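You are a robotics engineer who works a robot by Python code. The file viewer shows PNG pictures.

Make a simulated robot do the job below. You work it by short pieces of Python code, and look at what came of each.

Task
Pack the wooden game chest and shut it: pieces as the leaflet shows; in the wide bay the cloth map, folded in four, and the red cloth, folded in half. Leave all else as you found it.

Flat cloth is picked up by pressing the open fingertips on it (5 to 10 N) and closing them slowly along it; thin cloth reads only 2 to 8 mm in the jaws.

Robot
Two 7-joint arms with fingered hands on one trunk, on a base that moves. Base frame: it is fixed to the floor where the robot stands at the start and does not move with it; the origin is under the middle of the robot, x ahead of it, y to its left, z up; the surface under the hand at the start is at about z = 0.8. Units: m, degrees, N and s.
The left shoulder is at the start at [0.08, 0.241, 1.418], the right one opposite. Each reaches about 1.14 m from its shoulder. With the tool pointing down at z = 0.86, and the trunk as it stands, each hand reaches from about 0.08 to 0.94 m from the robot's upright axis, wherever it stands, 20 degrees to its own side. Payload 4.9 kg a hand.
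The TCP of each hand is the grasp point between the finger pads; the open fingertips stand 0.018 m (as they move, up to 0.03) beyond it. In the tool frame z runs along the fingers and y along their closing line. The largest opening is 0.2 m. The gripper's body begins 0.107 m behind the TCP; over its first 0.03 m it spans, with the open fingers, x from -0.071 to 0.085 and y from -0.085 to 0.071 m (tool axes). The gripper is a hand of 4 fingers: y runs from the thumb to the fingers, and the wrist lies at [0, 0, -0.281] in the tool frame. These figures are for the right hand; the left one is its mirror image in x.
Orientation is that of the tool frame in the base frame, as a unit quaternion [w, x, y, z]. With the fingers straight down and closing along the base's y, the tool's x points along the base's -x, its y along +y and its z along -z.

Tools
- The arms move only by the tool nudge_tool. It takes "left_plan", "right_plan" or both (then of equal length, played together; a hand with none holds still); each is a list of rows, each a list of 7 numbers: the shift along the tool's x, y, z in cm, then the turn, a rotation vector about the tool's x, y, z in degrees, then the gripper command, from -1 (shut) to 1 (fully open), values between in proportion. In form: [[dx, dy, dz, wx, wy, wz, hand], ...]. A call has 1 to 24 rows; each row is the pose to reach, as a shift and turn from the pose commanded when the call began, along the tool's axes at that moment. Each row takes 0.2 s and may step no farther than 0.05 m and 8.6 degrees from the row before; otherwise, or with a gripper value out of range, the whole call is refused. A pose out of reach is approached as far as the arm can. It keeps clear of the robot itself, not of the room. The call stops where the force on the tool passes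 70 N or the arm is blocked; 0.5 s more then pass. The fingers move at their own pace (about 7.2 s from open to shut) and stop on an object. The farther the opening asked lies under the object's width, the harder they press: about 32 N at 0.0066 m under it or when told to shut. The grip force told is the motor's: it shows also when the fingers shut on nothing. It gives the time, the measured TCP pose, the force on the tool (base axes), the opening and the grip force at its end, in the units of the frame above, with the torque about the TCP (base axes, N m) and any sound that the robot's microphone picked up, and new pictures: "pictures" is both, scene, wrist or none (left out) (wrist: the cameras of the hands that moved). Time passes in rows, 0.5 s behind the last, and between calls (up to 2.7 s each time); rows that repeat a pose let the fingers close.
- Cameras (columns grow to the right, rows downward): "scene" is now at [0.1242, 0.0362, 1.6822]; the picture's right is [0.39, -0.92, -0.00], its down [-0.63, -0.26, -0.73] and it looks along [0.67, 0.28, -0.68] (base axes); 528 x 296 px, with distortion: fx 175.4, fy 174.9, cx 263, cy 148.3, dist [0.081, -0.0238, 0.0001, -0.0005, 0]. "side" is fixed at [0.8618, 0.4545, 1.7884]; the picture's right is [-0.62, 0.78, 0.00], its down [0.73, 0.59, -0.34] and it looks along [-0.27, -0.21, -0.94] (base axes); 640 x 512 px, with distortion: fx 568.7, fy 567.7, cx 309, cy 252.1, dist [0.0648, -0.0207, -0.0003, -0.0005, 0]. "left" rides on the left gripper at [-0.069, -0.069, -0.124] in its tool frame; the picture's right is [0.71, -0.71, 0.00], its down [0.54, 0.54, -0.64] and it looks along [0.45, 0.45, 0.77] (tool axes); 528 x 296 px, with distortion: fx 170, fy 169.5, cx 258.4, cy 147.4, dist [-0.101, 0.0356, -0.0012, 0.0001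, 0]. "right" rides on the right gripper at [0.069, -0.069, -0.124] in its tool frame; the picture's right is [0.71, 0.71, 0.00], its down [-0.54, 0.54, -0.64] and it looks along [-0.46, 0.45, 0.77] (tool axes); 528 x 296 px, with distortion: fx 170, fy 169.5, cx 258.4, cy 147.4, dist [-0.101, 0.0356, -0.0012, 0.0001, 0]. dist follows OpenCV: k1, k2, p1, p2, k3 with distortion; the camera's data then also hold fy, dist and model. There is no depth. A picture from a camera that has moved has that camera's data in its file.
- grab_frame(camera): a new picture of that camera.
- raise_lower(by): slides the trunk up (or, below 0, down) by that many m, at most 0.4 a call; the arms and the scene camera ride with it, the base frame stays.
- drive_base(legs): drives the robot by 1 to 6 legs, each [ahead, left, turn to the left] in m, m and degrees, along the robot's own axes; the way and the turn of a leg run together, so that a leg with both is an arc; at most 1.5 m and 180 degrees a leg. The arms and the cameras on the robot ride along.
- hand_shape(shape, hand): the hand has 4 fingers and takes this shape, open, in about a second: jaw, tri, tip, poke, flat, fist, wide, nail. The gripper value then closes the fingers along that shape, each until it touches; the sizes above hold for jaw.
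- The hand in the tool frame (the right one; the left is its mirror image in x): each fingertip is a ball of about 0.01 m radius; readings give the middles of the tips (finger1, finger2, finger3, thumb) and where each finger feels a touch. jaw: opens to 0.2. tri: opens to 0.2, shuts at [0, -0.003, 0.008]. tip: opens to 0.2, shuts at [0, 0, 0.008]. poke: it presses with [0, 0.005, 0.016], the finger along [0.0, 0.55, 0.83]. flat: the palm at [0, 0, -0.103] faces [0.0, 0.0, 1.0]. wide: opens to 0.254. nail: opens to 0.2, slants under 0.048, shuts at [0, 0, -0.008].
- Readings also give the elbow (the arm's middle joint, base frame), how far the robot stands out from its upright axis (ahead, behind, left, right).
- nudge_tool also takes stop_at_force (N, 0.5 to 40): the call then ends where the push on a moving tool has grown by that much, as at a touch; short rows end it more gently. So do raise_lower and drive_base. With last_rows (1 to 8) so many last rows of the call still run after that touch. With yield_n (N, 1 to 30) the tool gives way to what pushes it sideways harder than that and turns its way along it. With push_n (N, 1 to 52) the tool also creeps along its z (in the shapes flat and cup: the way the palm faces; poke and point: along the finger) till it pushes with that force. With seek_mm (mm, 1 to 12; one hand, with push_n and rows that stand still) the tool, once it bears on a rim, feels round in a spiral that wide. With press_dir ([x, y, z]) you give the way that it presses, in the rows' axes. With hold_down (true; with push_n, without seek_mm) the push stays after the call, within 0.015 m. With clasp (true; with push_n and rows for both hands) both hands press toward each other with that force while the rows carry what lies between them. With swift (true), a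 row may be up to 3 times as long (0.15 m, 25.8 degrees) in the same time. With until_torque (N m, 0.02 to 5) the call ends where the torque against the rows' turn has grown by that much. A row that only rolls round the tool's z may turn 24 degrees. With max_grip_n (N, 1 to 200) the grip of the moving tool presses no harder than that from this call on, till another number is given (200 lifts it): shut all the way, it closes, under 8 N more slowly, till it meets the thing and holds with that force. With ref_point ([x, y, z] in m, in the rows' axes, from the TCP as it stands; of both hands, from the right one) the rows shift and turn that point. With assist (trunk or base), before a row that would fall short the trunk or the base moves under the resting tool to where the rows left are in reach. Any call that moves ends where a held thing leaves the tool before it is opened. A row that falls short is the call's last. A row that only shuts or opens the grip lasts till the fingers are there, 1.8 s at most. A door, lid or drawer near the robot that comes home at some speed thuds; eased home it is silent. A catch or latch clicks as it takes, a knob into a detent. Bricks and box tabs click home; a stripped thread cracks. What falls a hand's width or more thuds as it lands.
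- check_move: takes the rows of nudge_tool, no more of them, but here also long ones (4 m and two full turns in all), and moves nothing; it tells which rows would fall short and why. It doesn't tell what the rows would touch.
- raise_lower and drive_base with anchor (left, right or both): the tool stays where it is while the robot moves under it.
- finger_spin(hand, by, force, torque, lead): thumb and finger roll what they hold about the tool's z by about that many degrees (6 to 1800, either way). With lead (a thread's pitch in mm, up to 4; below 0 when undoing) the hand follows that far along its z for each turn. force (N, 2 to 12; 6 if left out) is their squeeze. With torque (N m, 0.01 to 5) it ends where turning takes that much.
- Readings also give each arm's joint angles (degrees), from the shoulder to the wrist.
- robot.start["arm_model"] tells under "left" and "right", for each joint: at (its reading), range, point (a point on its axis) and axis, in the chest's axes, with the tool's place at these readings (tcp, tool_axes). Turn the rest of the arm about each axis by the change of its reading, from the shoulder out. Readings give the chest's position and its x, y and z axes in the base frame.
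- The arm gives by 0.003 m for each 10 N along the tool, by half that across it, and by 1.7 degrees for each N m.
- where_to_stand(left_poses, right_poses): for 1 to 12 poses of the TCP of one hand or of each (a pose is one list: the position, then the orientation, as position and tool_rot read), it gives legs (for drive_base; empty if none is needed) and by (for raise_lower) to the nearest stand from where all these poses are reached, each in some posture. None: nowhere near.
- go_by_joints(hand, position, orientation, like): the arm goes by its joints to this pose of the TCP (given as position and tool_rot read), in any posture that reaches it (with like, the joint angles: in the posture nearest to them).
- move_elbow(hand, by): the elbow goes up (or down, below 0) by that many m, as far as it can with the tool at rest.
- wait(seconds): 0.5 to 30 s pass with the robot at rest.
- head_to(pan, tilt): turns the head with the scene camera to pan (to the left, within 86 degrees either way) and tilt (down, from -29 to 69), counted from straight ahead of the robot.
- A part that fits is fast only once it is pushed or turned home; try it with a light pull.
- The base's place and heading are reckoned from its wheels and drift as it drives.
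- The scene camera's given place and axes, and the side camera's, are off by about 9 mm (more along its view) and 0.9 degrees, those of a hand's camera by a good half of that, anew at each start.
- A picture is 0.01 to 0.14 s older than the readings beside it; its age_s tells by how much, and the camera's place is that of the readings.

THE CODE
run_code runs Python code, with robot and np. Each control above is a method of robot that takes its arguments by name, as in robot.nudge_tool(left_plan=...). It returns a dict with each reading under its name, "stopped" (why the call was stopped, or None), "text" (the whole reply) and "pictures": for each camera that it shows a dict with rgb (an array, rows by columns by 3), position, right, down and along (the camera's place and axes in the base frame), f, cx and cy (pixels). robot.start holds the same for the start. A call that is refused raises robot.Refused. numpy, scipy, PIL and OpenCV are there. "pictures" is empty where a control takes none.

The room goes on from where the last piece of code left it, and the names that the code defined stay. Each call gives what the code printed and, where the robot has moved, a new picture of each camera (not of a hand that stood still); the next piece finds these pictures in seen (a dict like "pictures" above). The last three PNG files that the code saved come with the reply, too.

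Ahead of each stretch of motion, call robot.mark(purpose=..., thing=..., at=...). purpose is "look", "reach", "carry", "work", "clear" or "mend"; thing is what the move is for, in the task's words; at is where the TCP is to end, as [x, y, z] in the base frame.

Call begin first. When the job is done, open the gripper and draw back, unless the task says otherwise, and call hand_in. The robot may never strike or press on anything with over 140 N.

Request:
begin()

```text
The code runs in /workdir/runs/start0.
clock: 0.0
left_position: [0.6021, 0.5471, 1.1867]
left_tool_rot: [0.0, 0.001, 1.0, 0.0]
left_contact_force: [0.0, 0.0, 0.0]
left_moment: [0.0, 0.0, 0.0]
left_width: 0.1999
left_grip_force: 0.1
left_shape: jaw
left_fingertips: [[-0.1096, -0.0001, 0.0084], [0.0006, 0.1103, 0.0076], [0.1097, -0.0008, 0.008], [0.0005, -0.1102, 0.0081]]
left_joint angles: [-18.5, 96.6, 89.1, 103.1, -96.4, -89.3, 5.3]
left_elbow: [0.514, 0.139, 1.471]
right_position: [0.6294, -0.0197, 1.1657]
right_tool_rot: [-0.001, 0.001, 1.0, 0.0]
right_contact_force: [0.0, 0.0, 0.0]
right_moment: [0.0, 0.0, 0.0]
right_width: 0.1999
right_grip_force: 0.1
right_shape: jaw
right_fingertips: [[0.1088, 0.0001, 0.0081], [0.0003, 0.1085, 0.0074], [-0.1088, -0.0002, 0.0074], [-0.0002, -0.1097, 0.0083]]
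right_joint angles: [28.1, 92.6, -88.1, 105.7, 92.7, -91.0, -12.2]
right_elbow: [0.494, -0.414, 1.44]
trunk travel left (down, up): [-0.436, 0.404]
robot x, y, heading: [0.0043, 0.0011, 0.0]
stands out: [0.75, 0.3, 0.67, 0.48]
chest position: [0.0076, 0.0004, 1.4183]
chest axes: [[1.0, 0.0, -0.0054], [0.0, 1.0, -0.0003], [0.0054, 0.0003, 1.0]]
head pan, tilt: [22.7, 42.9]
at 0 s; pictures: scene, right, left, side
```

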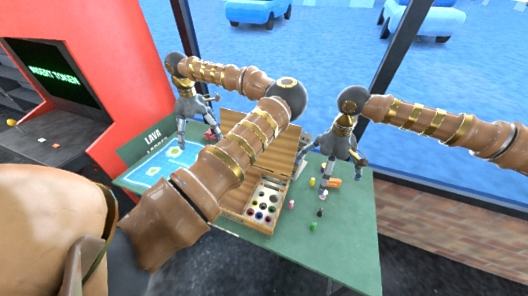

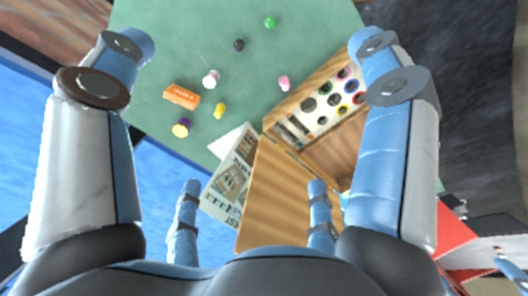

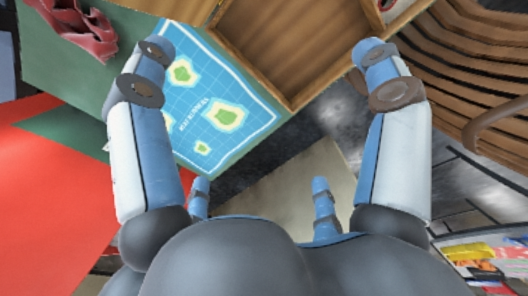

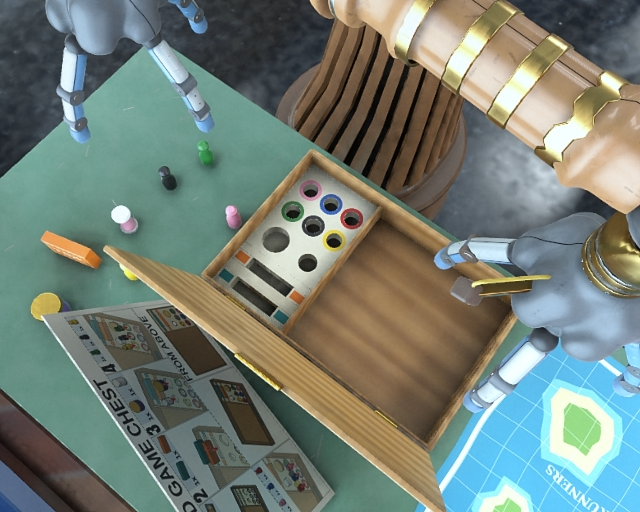

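```python
from PIL import Image
import cv2, os
print(robot.start.keys())
P=robot.start['pictures']
for k,v in P.items():
    print(k,{a:(b if a!='rgb' else b.shape) for a,b in v.items()})
def save(img,name,s=2,box=None):
    if box is not None:
        x0,y0,x1,y1=box
        img=img[y0:y1,x0:x1]
    im=cv2.resize(img,None,fx=s,fy=s,interpolation=cv2.INTER_CUBIC)
    Image.fromarray(im).save(name)
save(P['side']['rgb'],'side.png',2)
save(P['scene']['rgb'],'scene.png',3)
save(P['side']['rgb'],'leaf.png',4,(30,280,350,512))
print(robot.start['arm_model'])
```

```text
dict_keys(['stopped', 'text', 'clock', 'left_position', 'left_tool_rot', 'left_contact_force', 'left_moment', 'left_width', 'left_grip_force', 'left_shape', 'left_fingertips', 'left_joint angles', 'left_elbow', 'right_position', 'right_tool_rot', 'right_contact_force', 'right_moment', 'right_width', 'right_grip_force', 'right_shape', 'right_fingertips', 'right_joint angles', 'right_elbow', 'trunk travel left (down, up)', 'robot x, y, heading', 'stands out', 'chest position', 'chest axes', 'head pan, tilt', 'pictures', 'arm_model'])
scene {'position': array([0.1242, 0.0362, 1.6822]), 'right': array([ 0.3864, -0.9223, -0.0018]), 'down': array([-0.6319, -0.2633, -0.729 ]), 'along': array([ 0.6719,  0.2828, -0.6845]), 'f': 175.4, 'cx': 263.0, 'cy': 148.3, 'fy': 174.9, 'dist': array([ 0.081 , -0.0238,  0.0001, -0.0005,  0.    ]), 'model': 'radial', 'age_s': 0.084, 'rgb': (296, 528, 3)}
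right {'position': array([ 0.5609, -0.0893,  1.2891]), 'right': array([-0.7062,  0.708 , -0.0017]), 'down': array([0.5408, 0.541 , 0.6441]), 'along': array([ 0.457 ,  0.4539, -0.7649]), 'f': 170.0, 'cx': 258.4, 'cy': 147.4, 'fy': 169.5, 'dist': array([-1.01e-01,  3.56e-02, -1.20e-03,  1.00e-04,  0.00e+00]), 'model': 'radial', 'age_s': 0.069, 'rgb': (296, 528, 3)}
left {'position': array([0.6709, 0.4779, 1.3102]), 'right': array([-0.7081, -0.7061, -0.0025]), 'down': array([-0.5429,  0.542 ,  0.6416]), 'along': array([-0.4516,  0.4556, -0.7671]), 'f': 170.0, 'cx': 258.4, 'cy': 147.4, 'fy': 169.5, 'dist': array([-1.01e-01,  3.56e-02, -1.20e-03,  1.00e-04,  0.00e+00]), 'model': 'radial', 'age_s': 0.076, 'rgb': (296, 528, 3)}
side {'position': array([0.8618, 0.4545, 1.7884]), 'right': array([-0.6241,  0.7813,  0.    ]), 'down': array([ 0.7338,  0.5861, -0.3435]), 'along': array([-0.2684, -0.2144, -0.9392]), 'f': 568.7, 'cx': 309.0, 'cy': 252.1, 'fy': 567.7, 'dist': array([ 0.0648, -0.0207, -0.0003, -0.0005,  0.    ]), 'model': 'radial', 'age_s': 0.103, 'rgb': (512, 640, 3)}
{'left': {'at': [-18.48, 96.61, 89.1, 103.05, -96.36, -89.32, 5.32], 'range': [[-107.0, 107.0], [-66.0, 124.0], [-147.0, 147.0], [2.0, 147.0], [-164.0, 164.0], [-115.0, 115.0], [-172.0, 172.0]], 'point': [[0.0718, 0.2405, 0.1109], [0.0724, 0.2405, 0.0006], [0.1987, 0.1983, 0.0167], [0.5064, 0.1389, 0.055], [0.5598, 0.2666, 0.0587], [0.5863, 0.546, 0.0559], [0.5871, 0.5461, -0.014]], 'axis': [[-0.0054, -0.0003, 1.0], [-0.317, -0.9484, -0.002], [-0.9415, 0.315, -0.1201], [-0.1195, 0.0212, 0.9926], [-0.0944, -0.9955, 0.0099], [0.9955, -0.0943, 0.0103], [-0.0104, -0.001, 0.9999]], 'slides': [False, False, False, False, False, False, False], 'tcp': [0.5892, 0.5463, -0.2247], 'tool_axes': [[-0.9999, 0.0016, -0.0104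], [0.0016, 1.0, 0.001], [0.0104, 0.001, -0.9999]]}, 'right': {'at': [28.05, 92.57, -88.14, 105.69, 92.74, -91.04, -12.2], 'range': [[-107.0, 107.0], [-66.0, 124.0], [-147.0, 147.0], [2.0, 147.0], [-164.0, 164.0], [-115.0, 115.0], [-172.0, 172.0]], 'point': [[0.0718, -0.2414, 0.1108], [0.0724, -0.2414, 0.0005], [0.1906, -0.3044, 0.0071], [0.4859, -0.4149, 0.024], [0.5544, -0.2947, 0.0291], [0.6141, -0.0205, 0.0349], [0.6148, -0.0205, -0.0351]], 'axis': [[0.0054, 0.0003, -1.0], [-0.4703, -0.8825, -0.0028], [0.8814, -0.4698, 0.0494], [-0.0602, -0.0079, 0.9982], [0.2128, 0.9769, 0.0205], [0.977, -0.213, 0.0093], [0.0096, 0.0005, -1.0]], 'slides': [False, False, False, False, False, False, False], 'tcp': [0.6168, -0.0204, -0.2458], 'tool_axes': [[-1.0, 0.0017, -0.0096], [0.0017, 1.0, 0.0005], [0.0096, 0.0005, -1.0]]}}
at 0 s; pictures: side.png, scene.png, leaf.png
```

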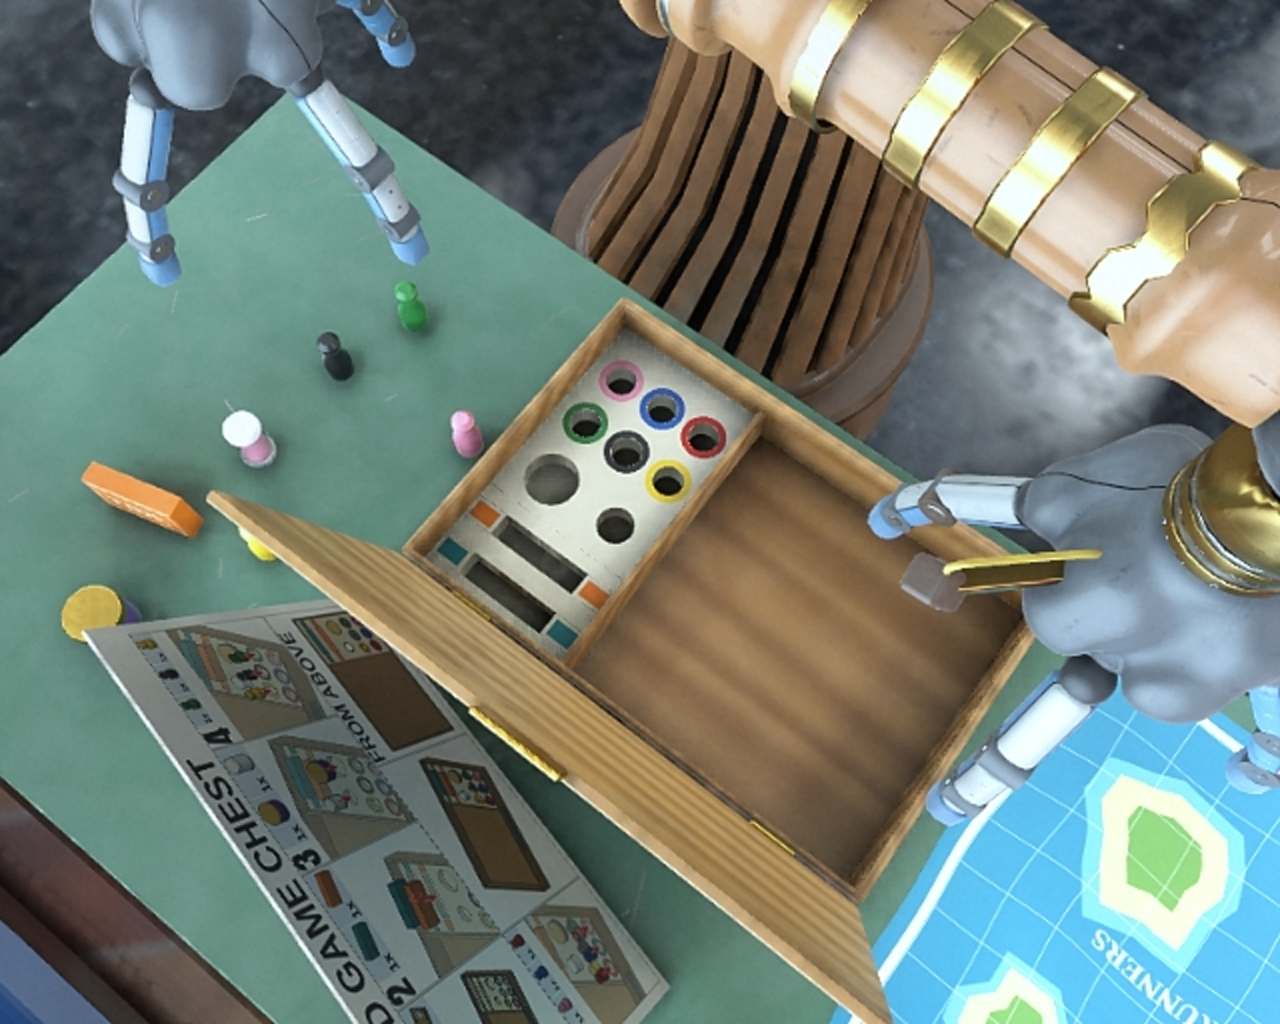

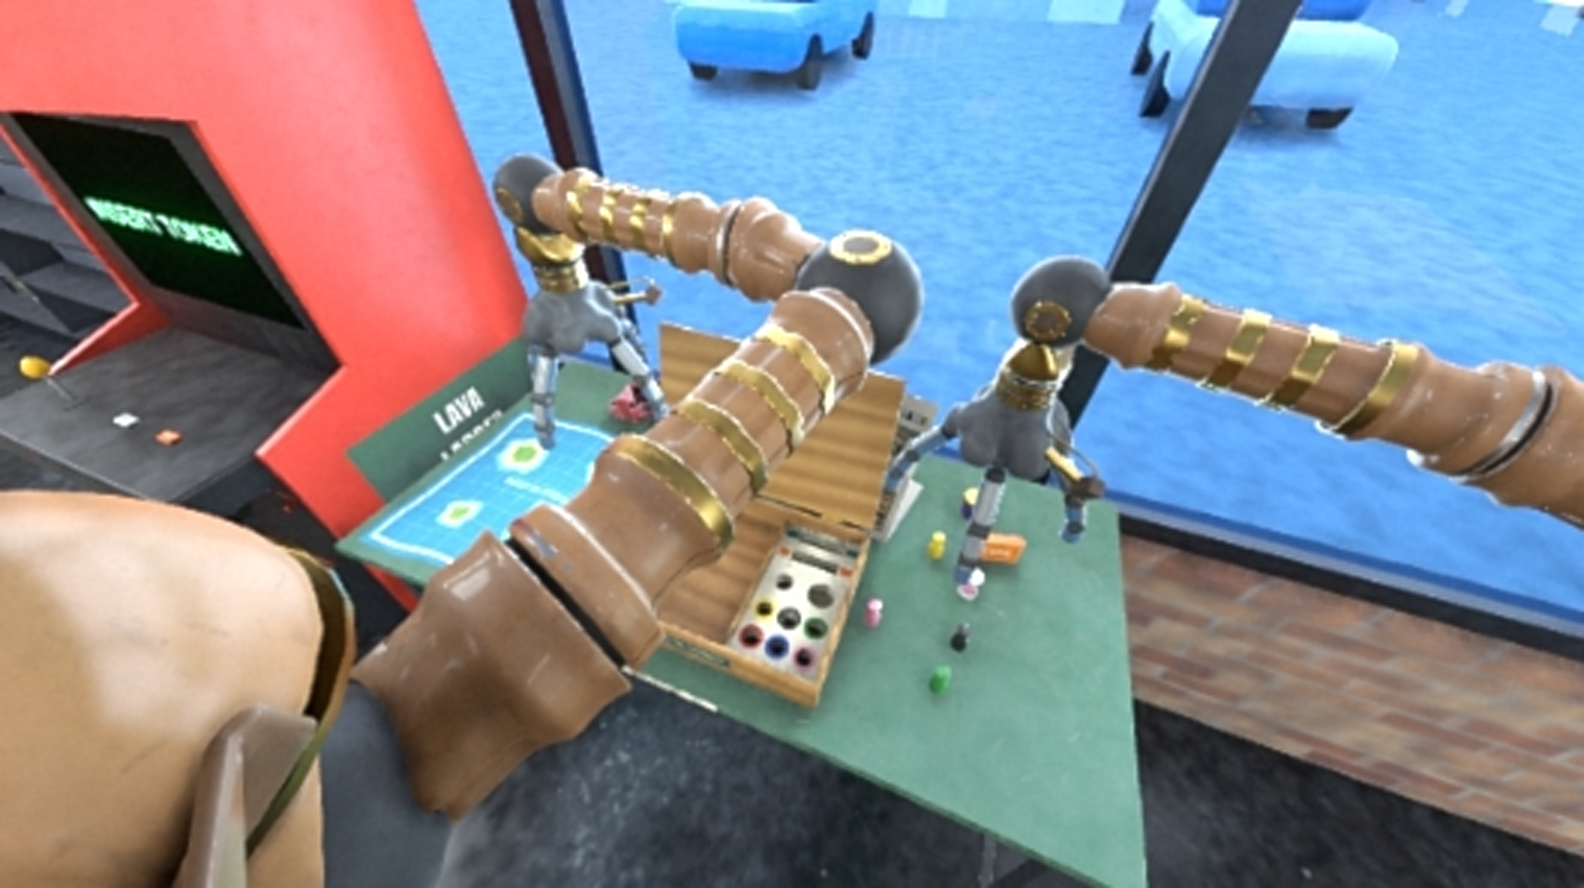

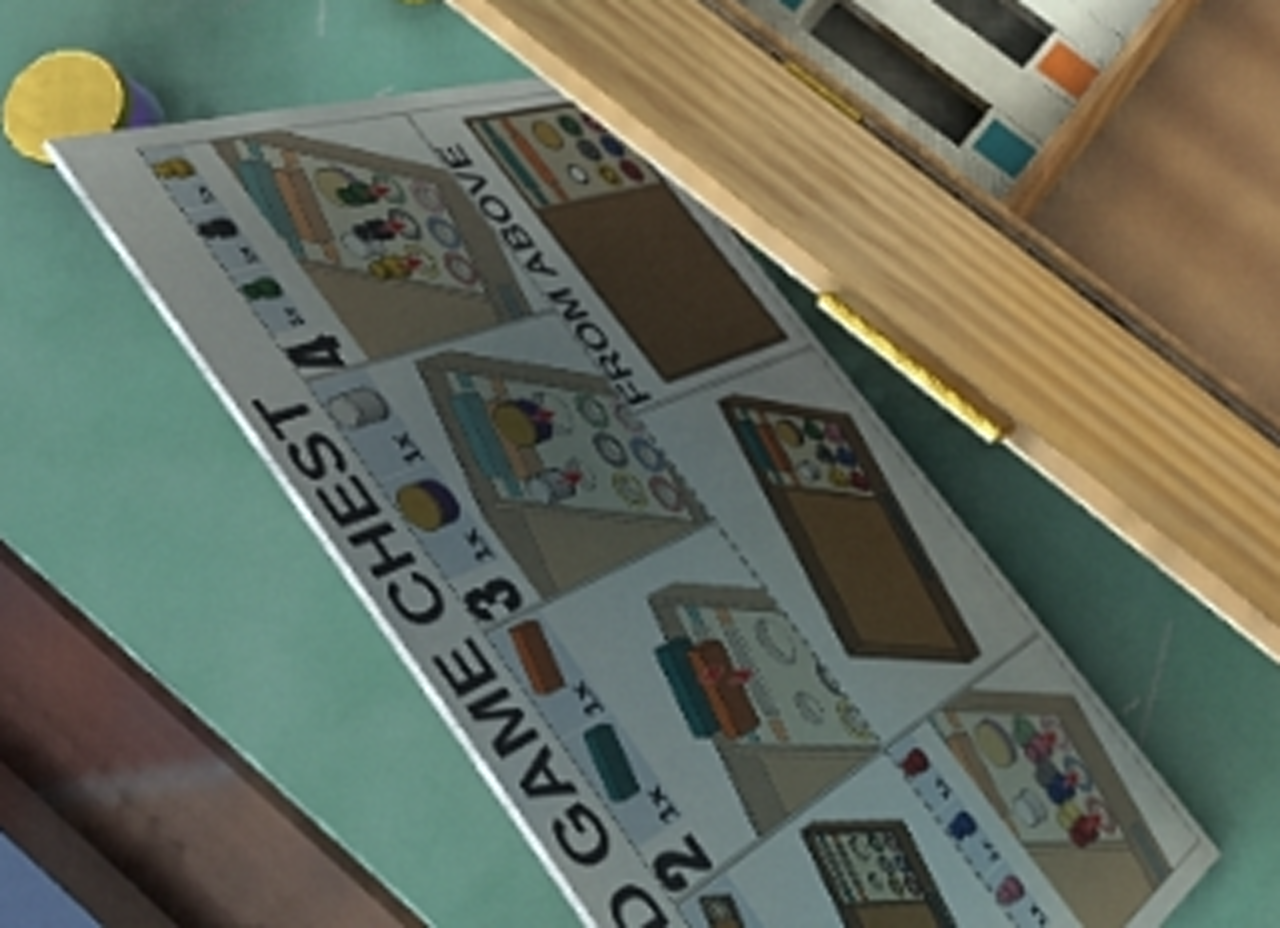

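```python
def K(c): return np.array([[c['f'],0,c['cx']],[0,c.get('fy',c['f']),c['cy']],[0,0,1.]])
def Rm(c): return np.stack([c['right'],c['down'],c['along']],1)
def ray(c,u,v):
    p=cv2.undistortPointsIter(np.array([[[u,v]]],float),K(c),np.array(c['dist'],float),None,None,(cv2.TERM_CRITERIA_COUNT|cv2.TERM_CRITERIA_EPS,100,1e-10))[0,0]
    d=Rm(c)@np.array([p[0],p[1],1.]); return d/np.linalg.norm(d)
def onz(c,u,v,z):
    d=ray(c,u,v); o=np.array(c['position']); return o+d*(z-o[2])/d[2]
def proj(c,p):
    p=np.atleast_2d(np.array(p,float)); q=(p-np.array(c['position']))@Rm(c)
    uv,_=cv2.projectPoints(q.reshape(-1,1,3),np.zeros(3),np.zeros(3),K(c),np.array(c['dist'],float))
    return uv.reshape(-1,2)
def tri(obs):
    A=np.zeros((3,3));b=np.zeros(3)
    for c,u,v in obs:
        d=ray(c,u,v);M=np.eye(3)-np.outer(d,d);A+=M;b+=M@np.array(c['position'])
    p=np.linalg.solve(A,b)
    return p,[np.round(proj(c,p)[0]-[u,v],1) for c,u,v in obs]
def avg(cam,n=8):
    fs=[robot.grab_frame(camera=cam)['pictures'][cam] for i in range(n)]
    c=dict(fs[-1]); c['rgb']=np.clip(np.mean([f['rgb'].astype(float) for f in fs],0)+.5,0,255).astype(np.uint8); return c
r=robot.grab_frame(camera='side'); print(r.keys(), r['text'])
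S0=avg('side',12); 
src=np.float32([[43,315],[335,495],[213,293]])
save(S0['rgb'],'leaf.png',4,(30,280,350,512))
rot=cv2.warpAffine(cv2.resize(S0['rgb'],None,fx=4,fy=4,interpolation=cv2.INTER_CUBIC),cv2.getRotationMatrix2D((760,1640),-120,1)+np.array([[0,0,-60],[0,0,-1200]]),(1400,900))
Image.fromarray(np.clip((rot/255.)**0.7*280,0,255).astype(np.uint8)).save('leafrot.png')
save(P['right']['rgb'],'r.png',3); save(P['left']['rgb'],'l.png',3)
```

```text
dict_keys(['stopped', 'text', 'taken', 'pictures']) taken
at 0 s; pictures: leafrot.png, r.png, l.png
```

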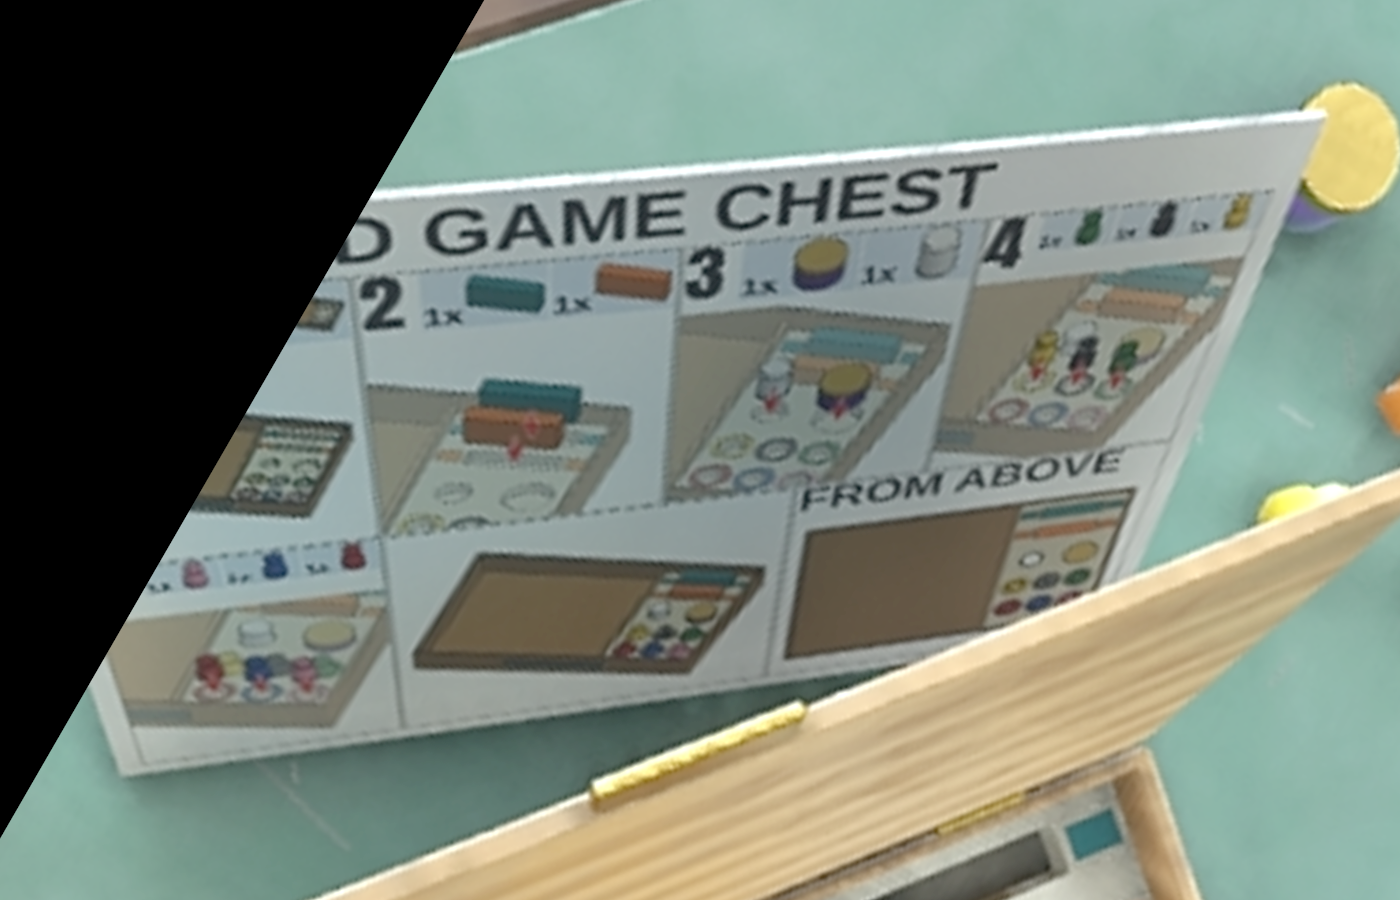

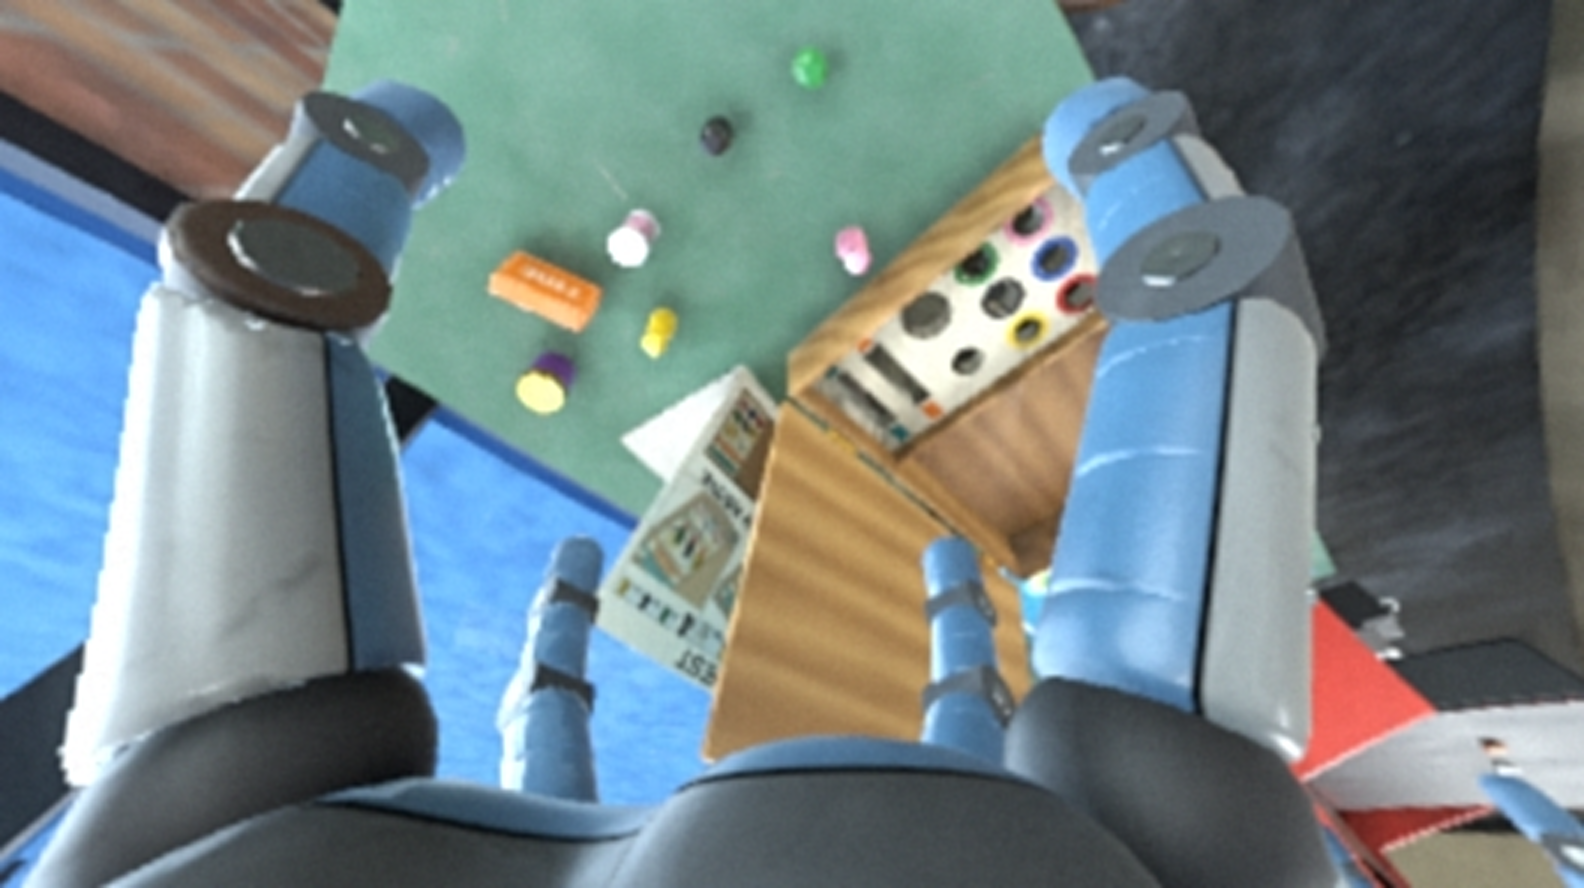

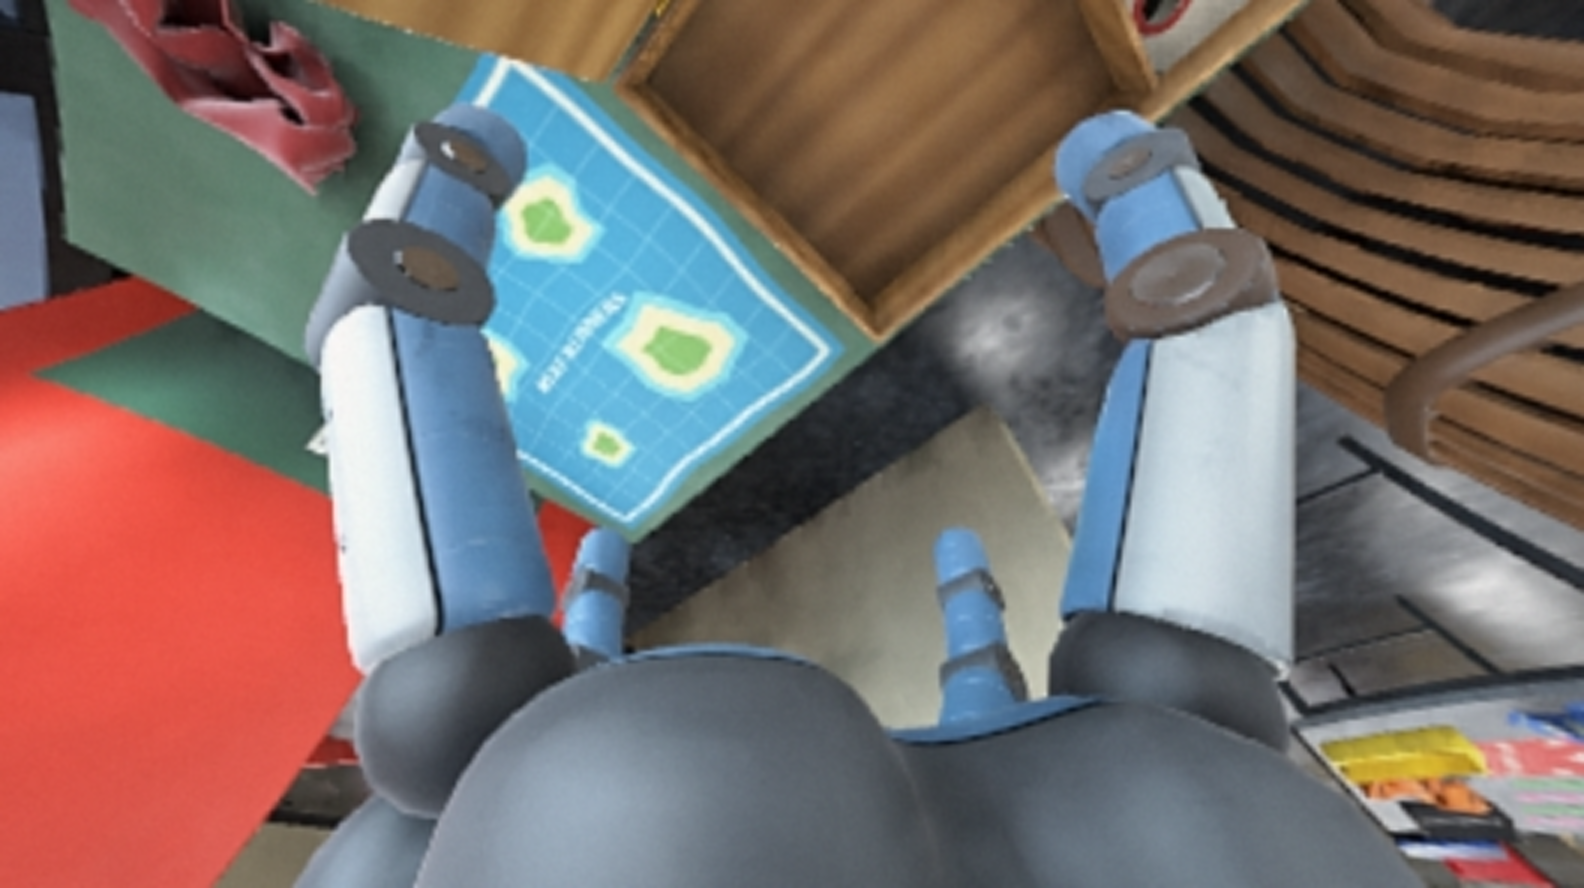

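```python
C0=avg('scene',10); R0=avg('right',10); L0=avg('left',10)
def grid(img,name,box,s,step=10,gam=1.0):
    x0,y0,x1,y1=box
    im=cv2.resize(img[y0:y1,x0:x1],None,fx=s,fy=s,interpolation=cv2.INTER_CUBIC)
    if gam!=1: im=(255*(im/255.)**gam).astype(np.uint8)
    im=np.ascontiguousarray(im)
    for x in range((x0//step+1)*step,x1,step):
        X=int((x-x0+.5)*s); cv2.line(im,(X,0),(X,8),(255,255,0),1); cv2.putText(im,str(x),(X-12,20),0,0.4,(255,255,0),1)
        for y in range((y0//step+1)*step,y1,step):
            Y=int((y-y0+.5)*s); cv2.circle(im,(X,Y),1,(255,0,255),-1)
    for y in range((y0//step+1)*step,y1,step):
        Y=int((y-y0+.5)*s); cv2.line(im,(0,Y),(8,Y),(255,255,0),1); cv2.putText(im,str(y),(10,Y+4),0,0.4,(255,255,0),1)
    Image.fromarray(im).save(name)
grid(C0['rgb'],'a.png',(200,100,390,250),7)
grid(R0['rgb'],'b.png',(150,0,380,170),6)
grid(S0['rgb'],'c.png',(20,120,400,350),4,20)
```

```text
at 0 s; pictures: a.png, b.png, c.png
```

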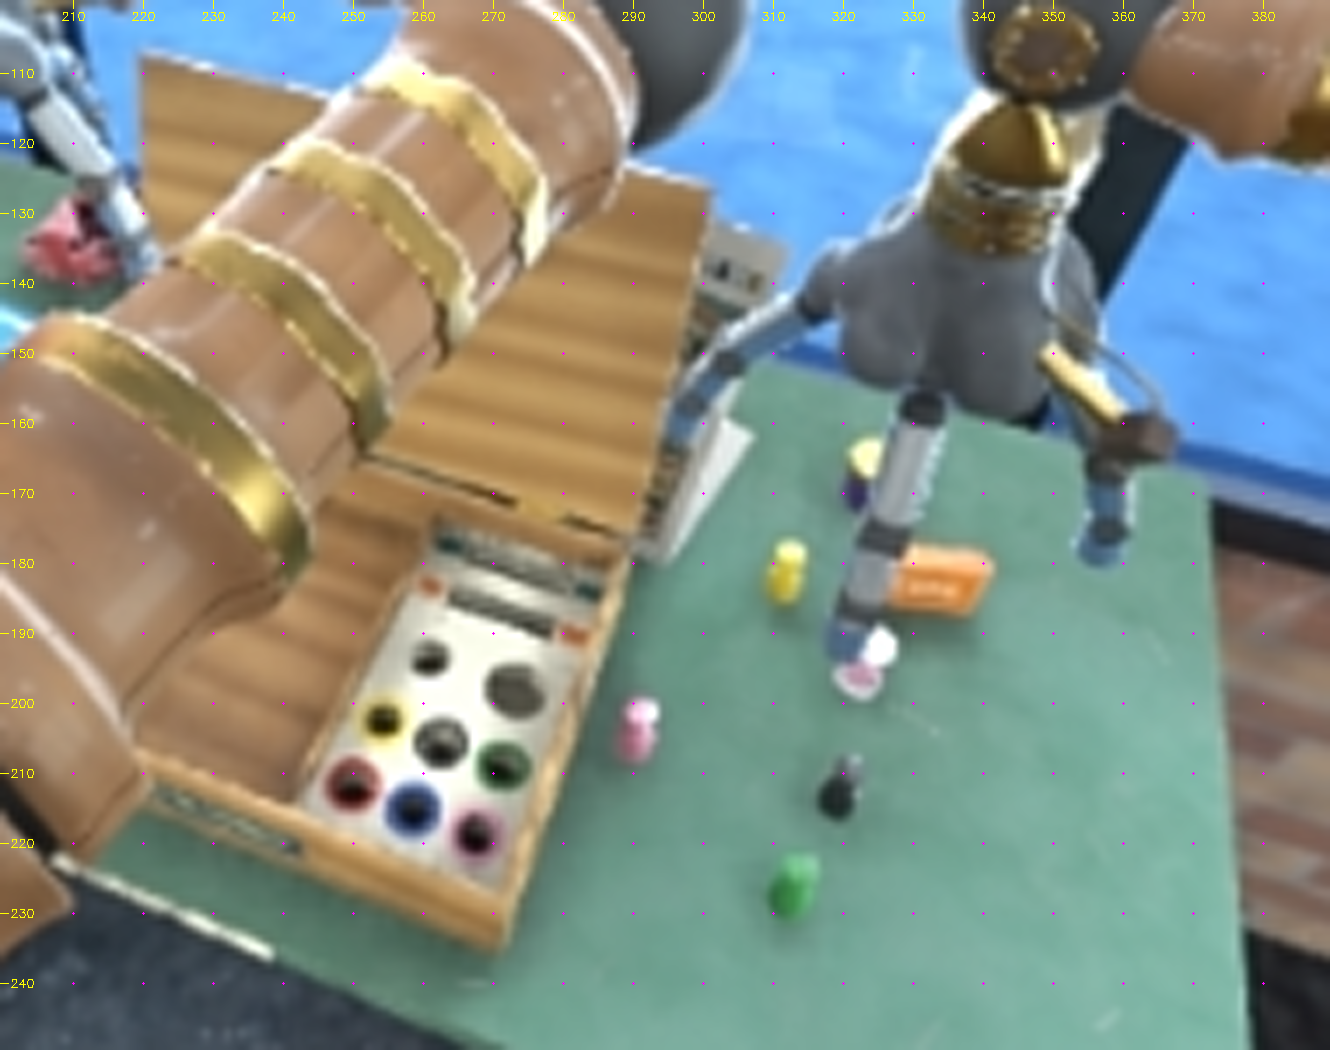

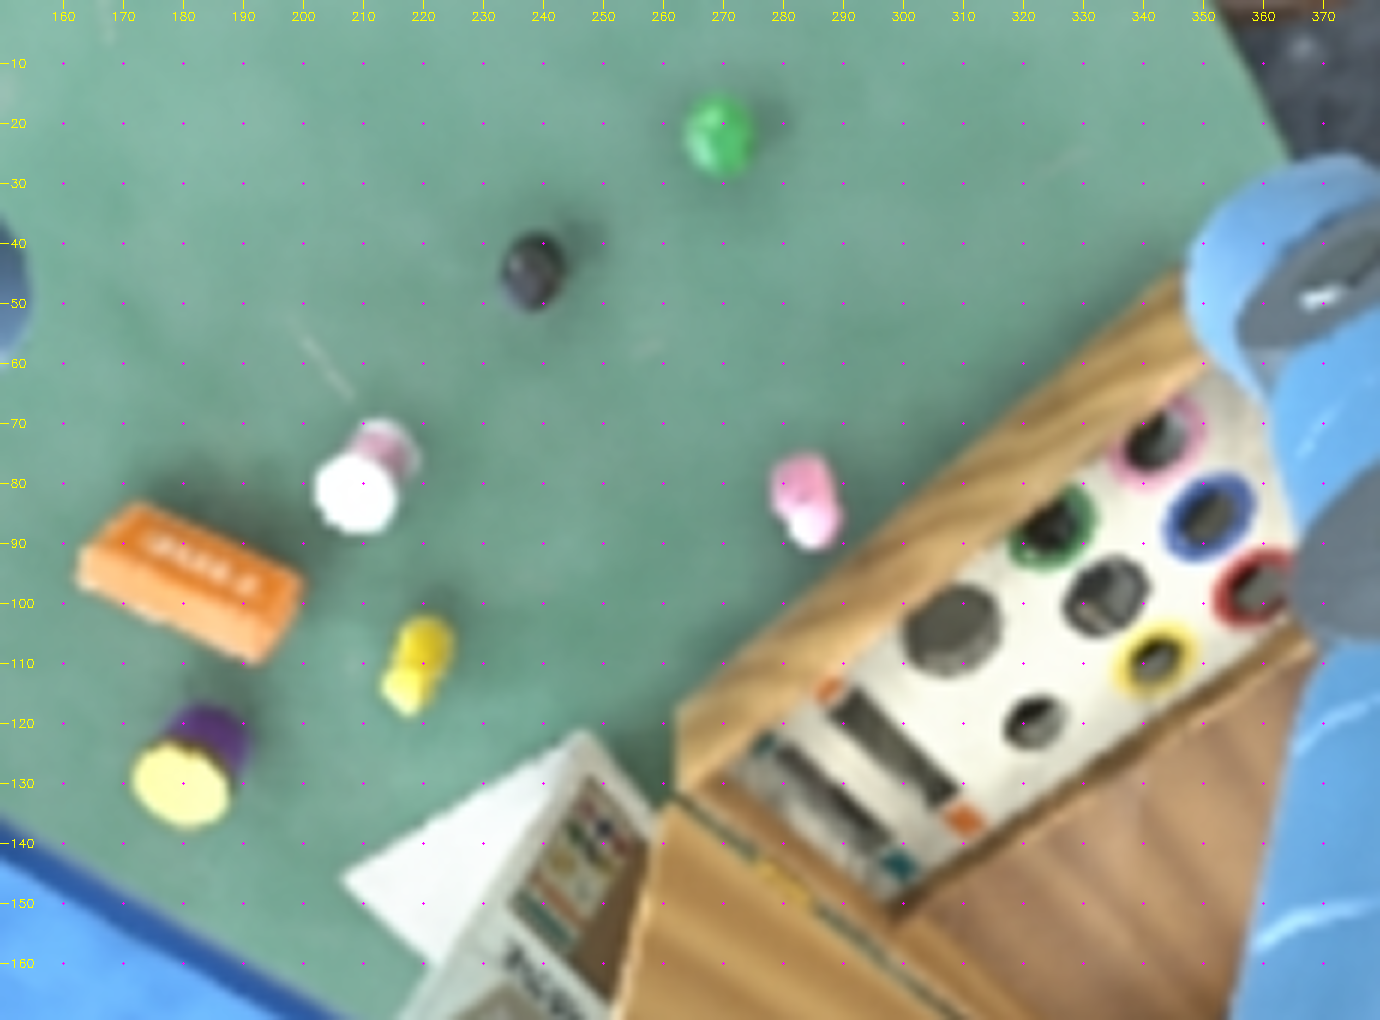

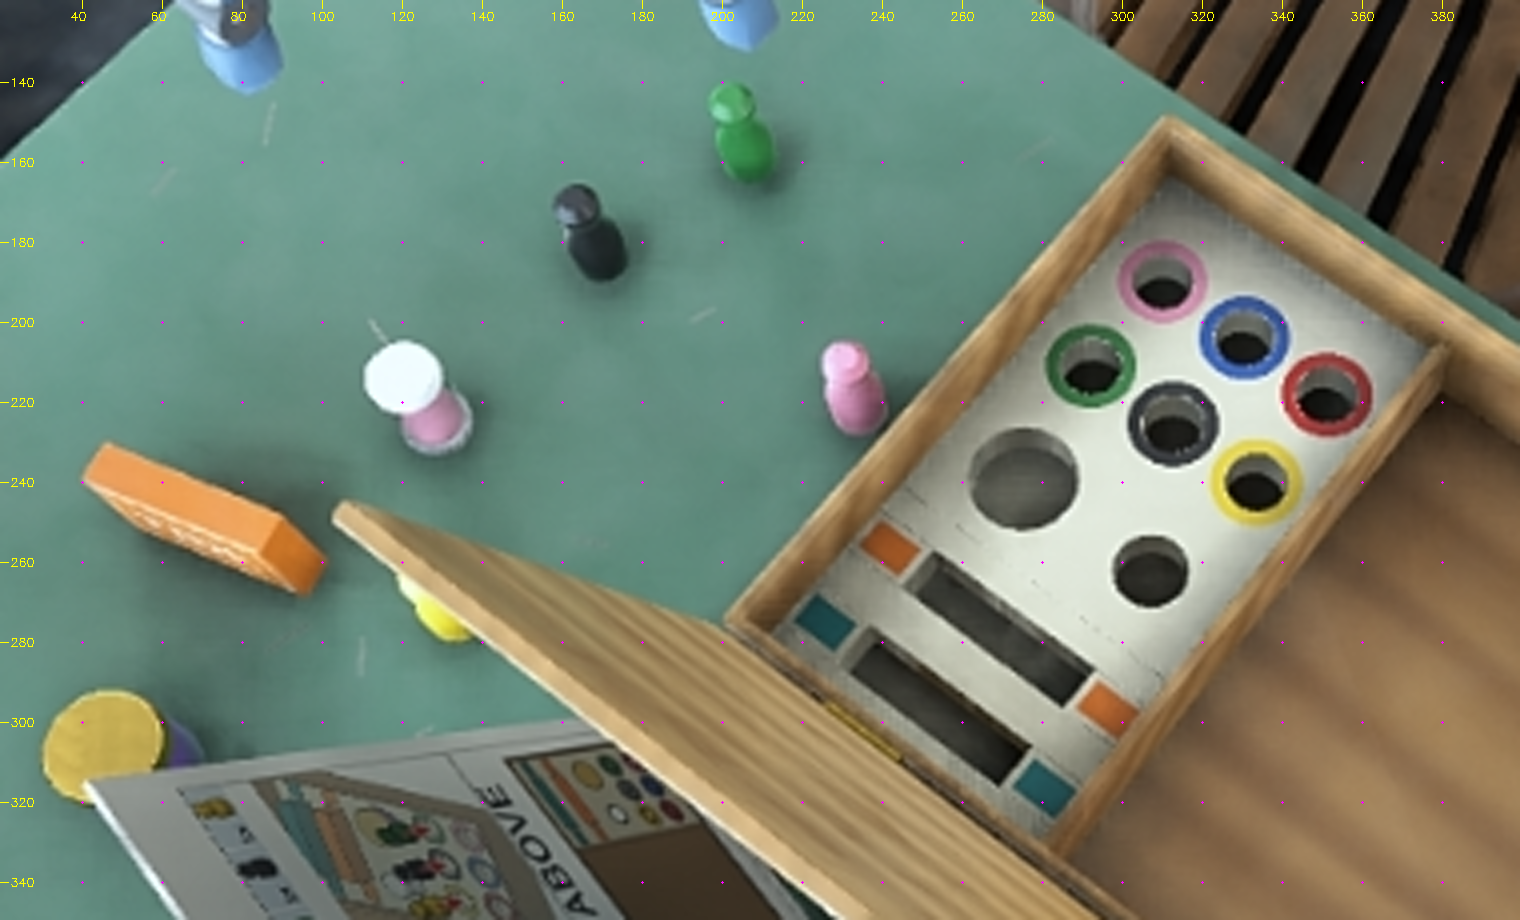

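```python
obs={
'h_pink':[(310.2,189.8),(267.8,218.7),(342.5,73)],
'h_blue':[(330.5,203.7),(258.5,215.2),(351,85.5)],
'h_red':[(351.2,218),(250,211.5),(359.3,97.5)],
'h_green':[(292.2,210.7),(271.5,208.8),(324.7,87)],
'h_black':[(312.8,225.2),(262.5,205.7),(333.8,98.8)],
'h_yellow':[(333.6,240),(254.2,202.3),(342,109.5)],
'h_big':[(275.3,239.2),(273,198.2),(308,104.3)],
'h_mid':[(307.1,262.2),(261,193.5),(322,119.7)],
'mR':[(242,256.5),(281.3,190.3),(287.5,114.3)],
'mL':[(297,296.7),(261,183.3),(310,136.2)],
'green':[(202.5,144.5),(314,223.5),(269,22)],
'black':[(163.5,170.5),(321,209.3),(238,45.5)],
'pink':[(231,209.5),(291.5,201),(285,87)],
'yellow':[None,(312.5,178.5),(217,115)],
'timer':[(120.3,213.6),(325,192),(208.7,81.5)],
'cup':[(45.5,306),(324,165),(179.6,130.5)],
'chFR':[(311,148.5),(271.5,231),None],
'chBR':[(201,274),(289,177),(262,131)],
'lidR':[(103,247),(301,126.5),(235.5,252)],
'lidL':[(444,511),(219.5,107.5),None],
'scratch':[(114,202),(331,203),(204,61)],
}
for k,v in obs.items():
    p,e=tri([(c,*o) for c,o in zip([S0,C0,R0],v) if o is not None]); print(k,p.round(4),e)
```

```text
h_pink [0.495  0.1626 0.8363] [array([-0.8,  1.4]), array([1. , 1.2]), array([1.6, 2. ])]
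h_blue [0.4937 0.2104 0.8361] [array([-0.3,  1.7]), array([1.2, 1.2]), array([1.6, 1.9])]
h_red [0.4933 0.2578 0.839 ] [array([-0.1,  1.3]), array([0.9, 1.1]), array([1.2, 1.8])]
h_green [0.5495 0.1633 0.8363] [array([-1. ,  1.7]), array([1.1, 1.2]), array([1.9, 1.9])]
h_black [0.5483 0.2117 0.8361] [array([-0.5,  2. ]), array([1.2, 1. ]), array([1.9, 1.6])]
h_yellow [0.5479 0.2592 0.8376] [array([-0.4,  1.9]), array([1.1, 1.1]), array([1.7, 1.6])]
h_big [0.6117 0.1757 0.834 ] [array([-0.6,  2.3]), array([1.4, 0.9]), array([2.4, 1.5])]
h_mid [0.6107 0.2477 0.8366] [array([-0.9,  2. ]), array([1. , 0.9]), array([1.8, 1.4])]
mR [0.674  0.1522 0.8403] [array([-0.3,  1.6]), array([1. , 0.4]), array([1.7, 0.6])]
mL [0.6723 0.2737 0.8381] [array([-1.3,  2.5]), array([1. , 0.8]), array([2.2, 1. ])]
green [ 0.555  -0.0504  0.8508] [array([-1.8,  1.6]), array([2.1, 1.1]), array([4.5, 3. ])]
black [ 0.6384 -0.0685  0.8521] [array([-1. ,  0.8]), array([1.9, 0.9]), array([3.3, 3. ])]
pink [0.6232 0.0805 0.8534] [array([-1.8,  1.9]), array([1.2, 0.8]), array([2.8, 1.3])]
yellow [0.8577 0.0114 0.7936] [array([0.3, 0.6]), array([0.1, 1.1])]
timer [ 0.7505 -0.0698  0.8519] [array([-2.1,  0.8]), array([1.3, 0.2]), array([3.5, 0.8])]
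cup [ 0.9466 -0.0431  0.8513] [array([-0.7,  1.2]), array([2.3, 0.5]), array([4. , 1.7])]
chFR [0.4388 0.1253 0.8741] [array([1.7, 0.3]), array([ 0.7, -0.1])]
chBR [0.7508 0.1297 0.8758] [array([-2. ,  2.9]), array([1.7, 0.7]), array([3.7, 1.2])]
lidR [0.8316 0.1298 1.1807] [array([-1.7,  1.8]), array([ 1.2, -0.3]), array([ 3.7, -0.7])]
lidL [0.8155 0.5815 1.1893] [array([-0.1, -0.1]), array([-0., -0.])]
scratch [ 0.7327 -0.1146  0.8071] [array([1.4, 1.7]), array([ 1.5, -0.6]), array([ 2.1, -0.7])]
at 0 s; pictures: none, as the robot has not moved
```

```python
robot.mark(purpose="look",thing="cloth map and missing pieces",at=[0.6021,0.5471,1.1867])
r=robot.head_to(pan=48,tilt=42); print(r['text'])
C1=avg('scene',10)
save(C1['rgb'],'a.png',3)
grid(L0['rgb'],'b.png',(0,0,320,200),5,20)
```

```text
clock: 1.3
left_position: [0.6025, 0.547, 1.1868]
left_tool_rot: [-0.001, 0.001, 1.0, 0.0]
left_contact_force: [0.5, -0.1, 0.9]
left_moment: [0.02, 0.11, -0.01]
left_width: 0.1999
left_grip_force: 0.0
left_shape: jaw
left_fingertips: [[-0.1096, -0.0001, 0.0084], [0.0006, 0.1103, 0.0076], [0.1097, -0.0008, 0.008], [0.0005, -0.1102, 0.0081]]
left_joint angles: [-18.5, 96.6, 89.1, 102.9, -96.4, -89.4, 5.4]
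left_elbow: [0.514, 0.14, 1.47]
right_position: [0.6298, -0.0197, 1.1659]
right_tool_rot: [-0.001, 0.001, 1.0, 0.0]
right_contact_force: [-0.1, 0.1, 0.2]
right_moment: [0.0, -0.03, -0.04]
right_width: 0.1999
right_grip_force: 0.1
right_shape: jaw
right_fingertips: [[0.1088, 0.0001, 0.0081], [0.0003, 0.1085, 0.0074], [-0.1088, -0.0002, 0.0074], [-0.0002, -0.1097, 0.0083]]
right_joint angles: [28.0, 92.6, -88.1, 105.6, 92.8, -91.1, -12.3]
right_elbow: [0.494, -0.414, 1.44]
trunk travel left (down, up): [-0.436, 0.404]
robot x, y, heading: [0.0043, 0.0011, 0.0]
stands out: [0.75, 0.3, 0.67, 0.48]
chest position: [0.0077, 0.0004, 1.4183]
chest axes: [[1.0, 0.0, -0.0054], [0.0, 1.0, -0.0003], [0.0054, 0.0003, 1.0]]
head pan, tilt: [48.0, 41.9]
at 1 s; pictures: scene, side, a.png, b.png
```

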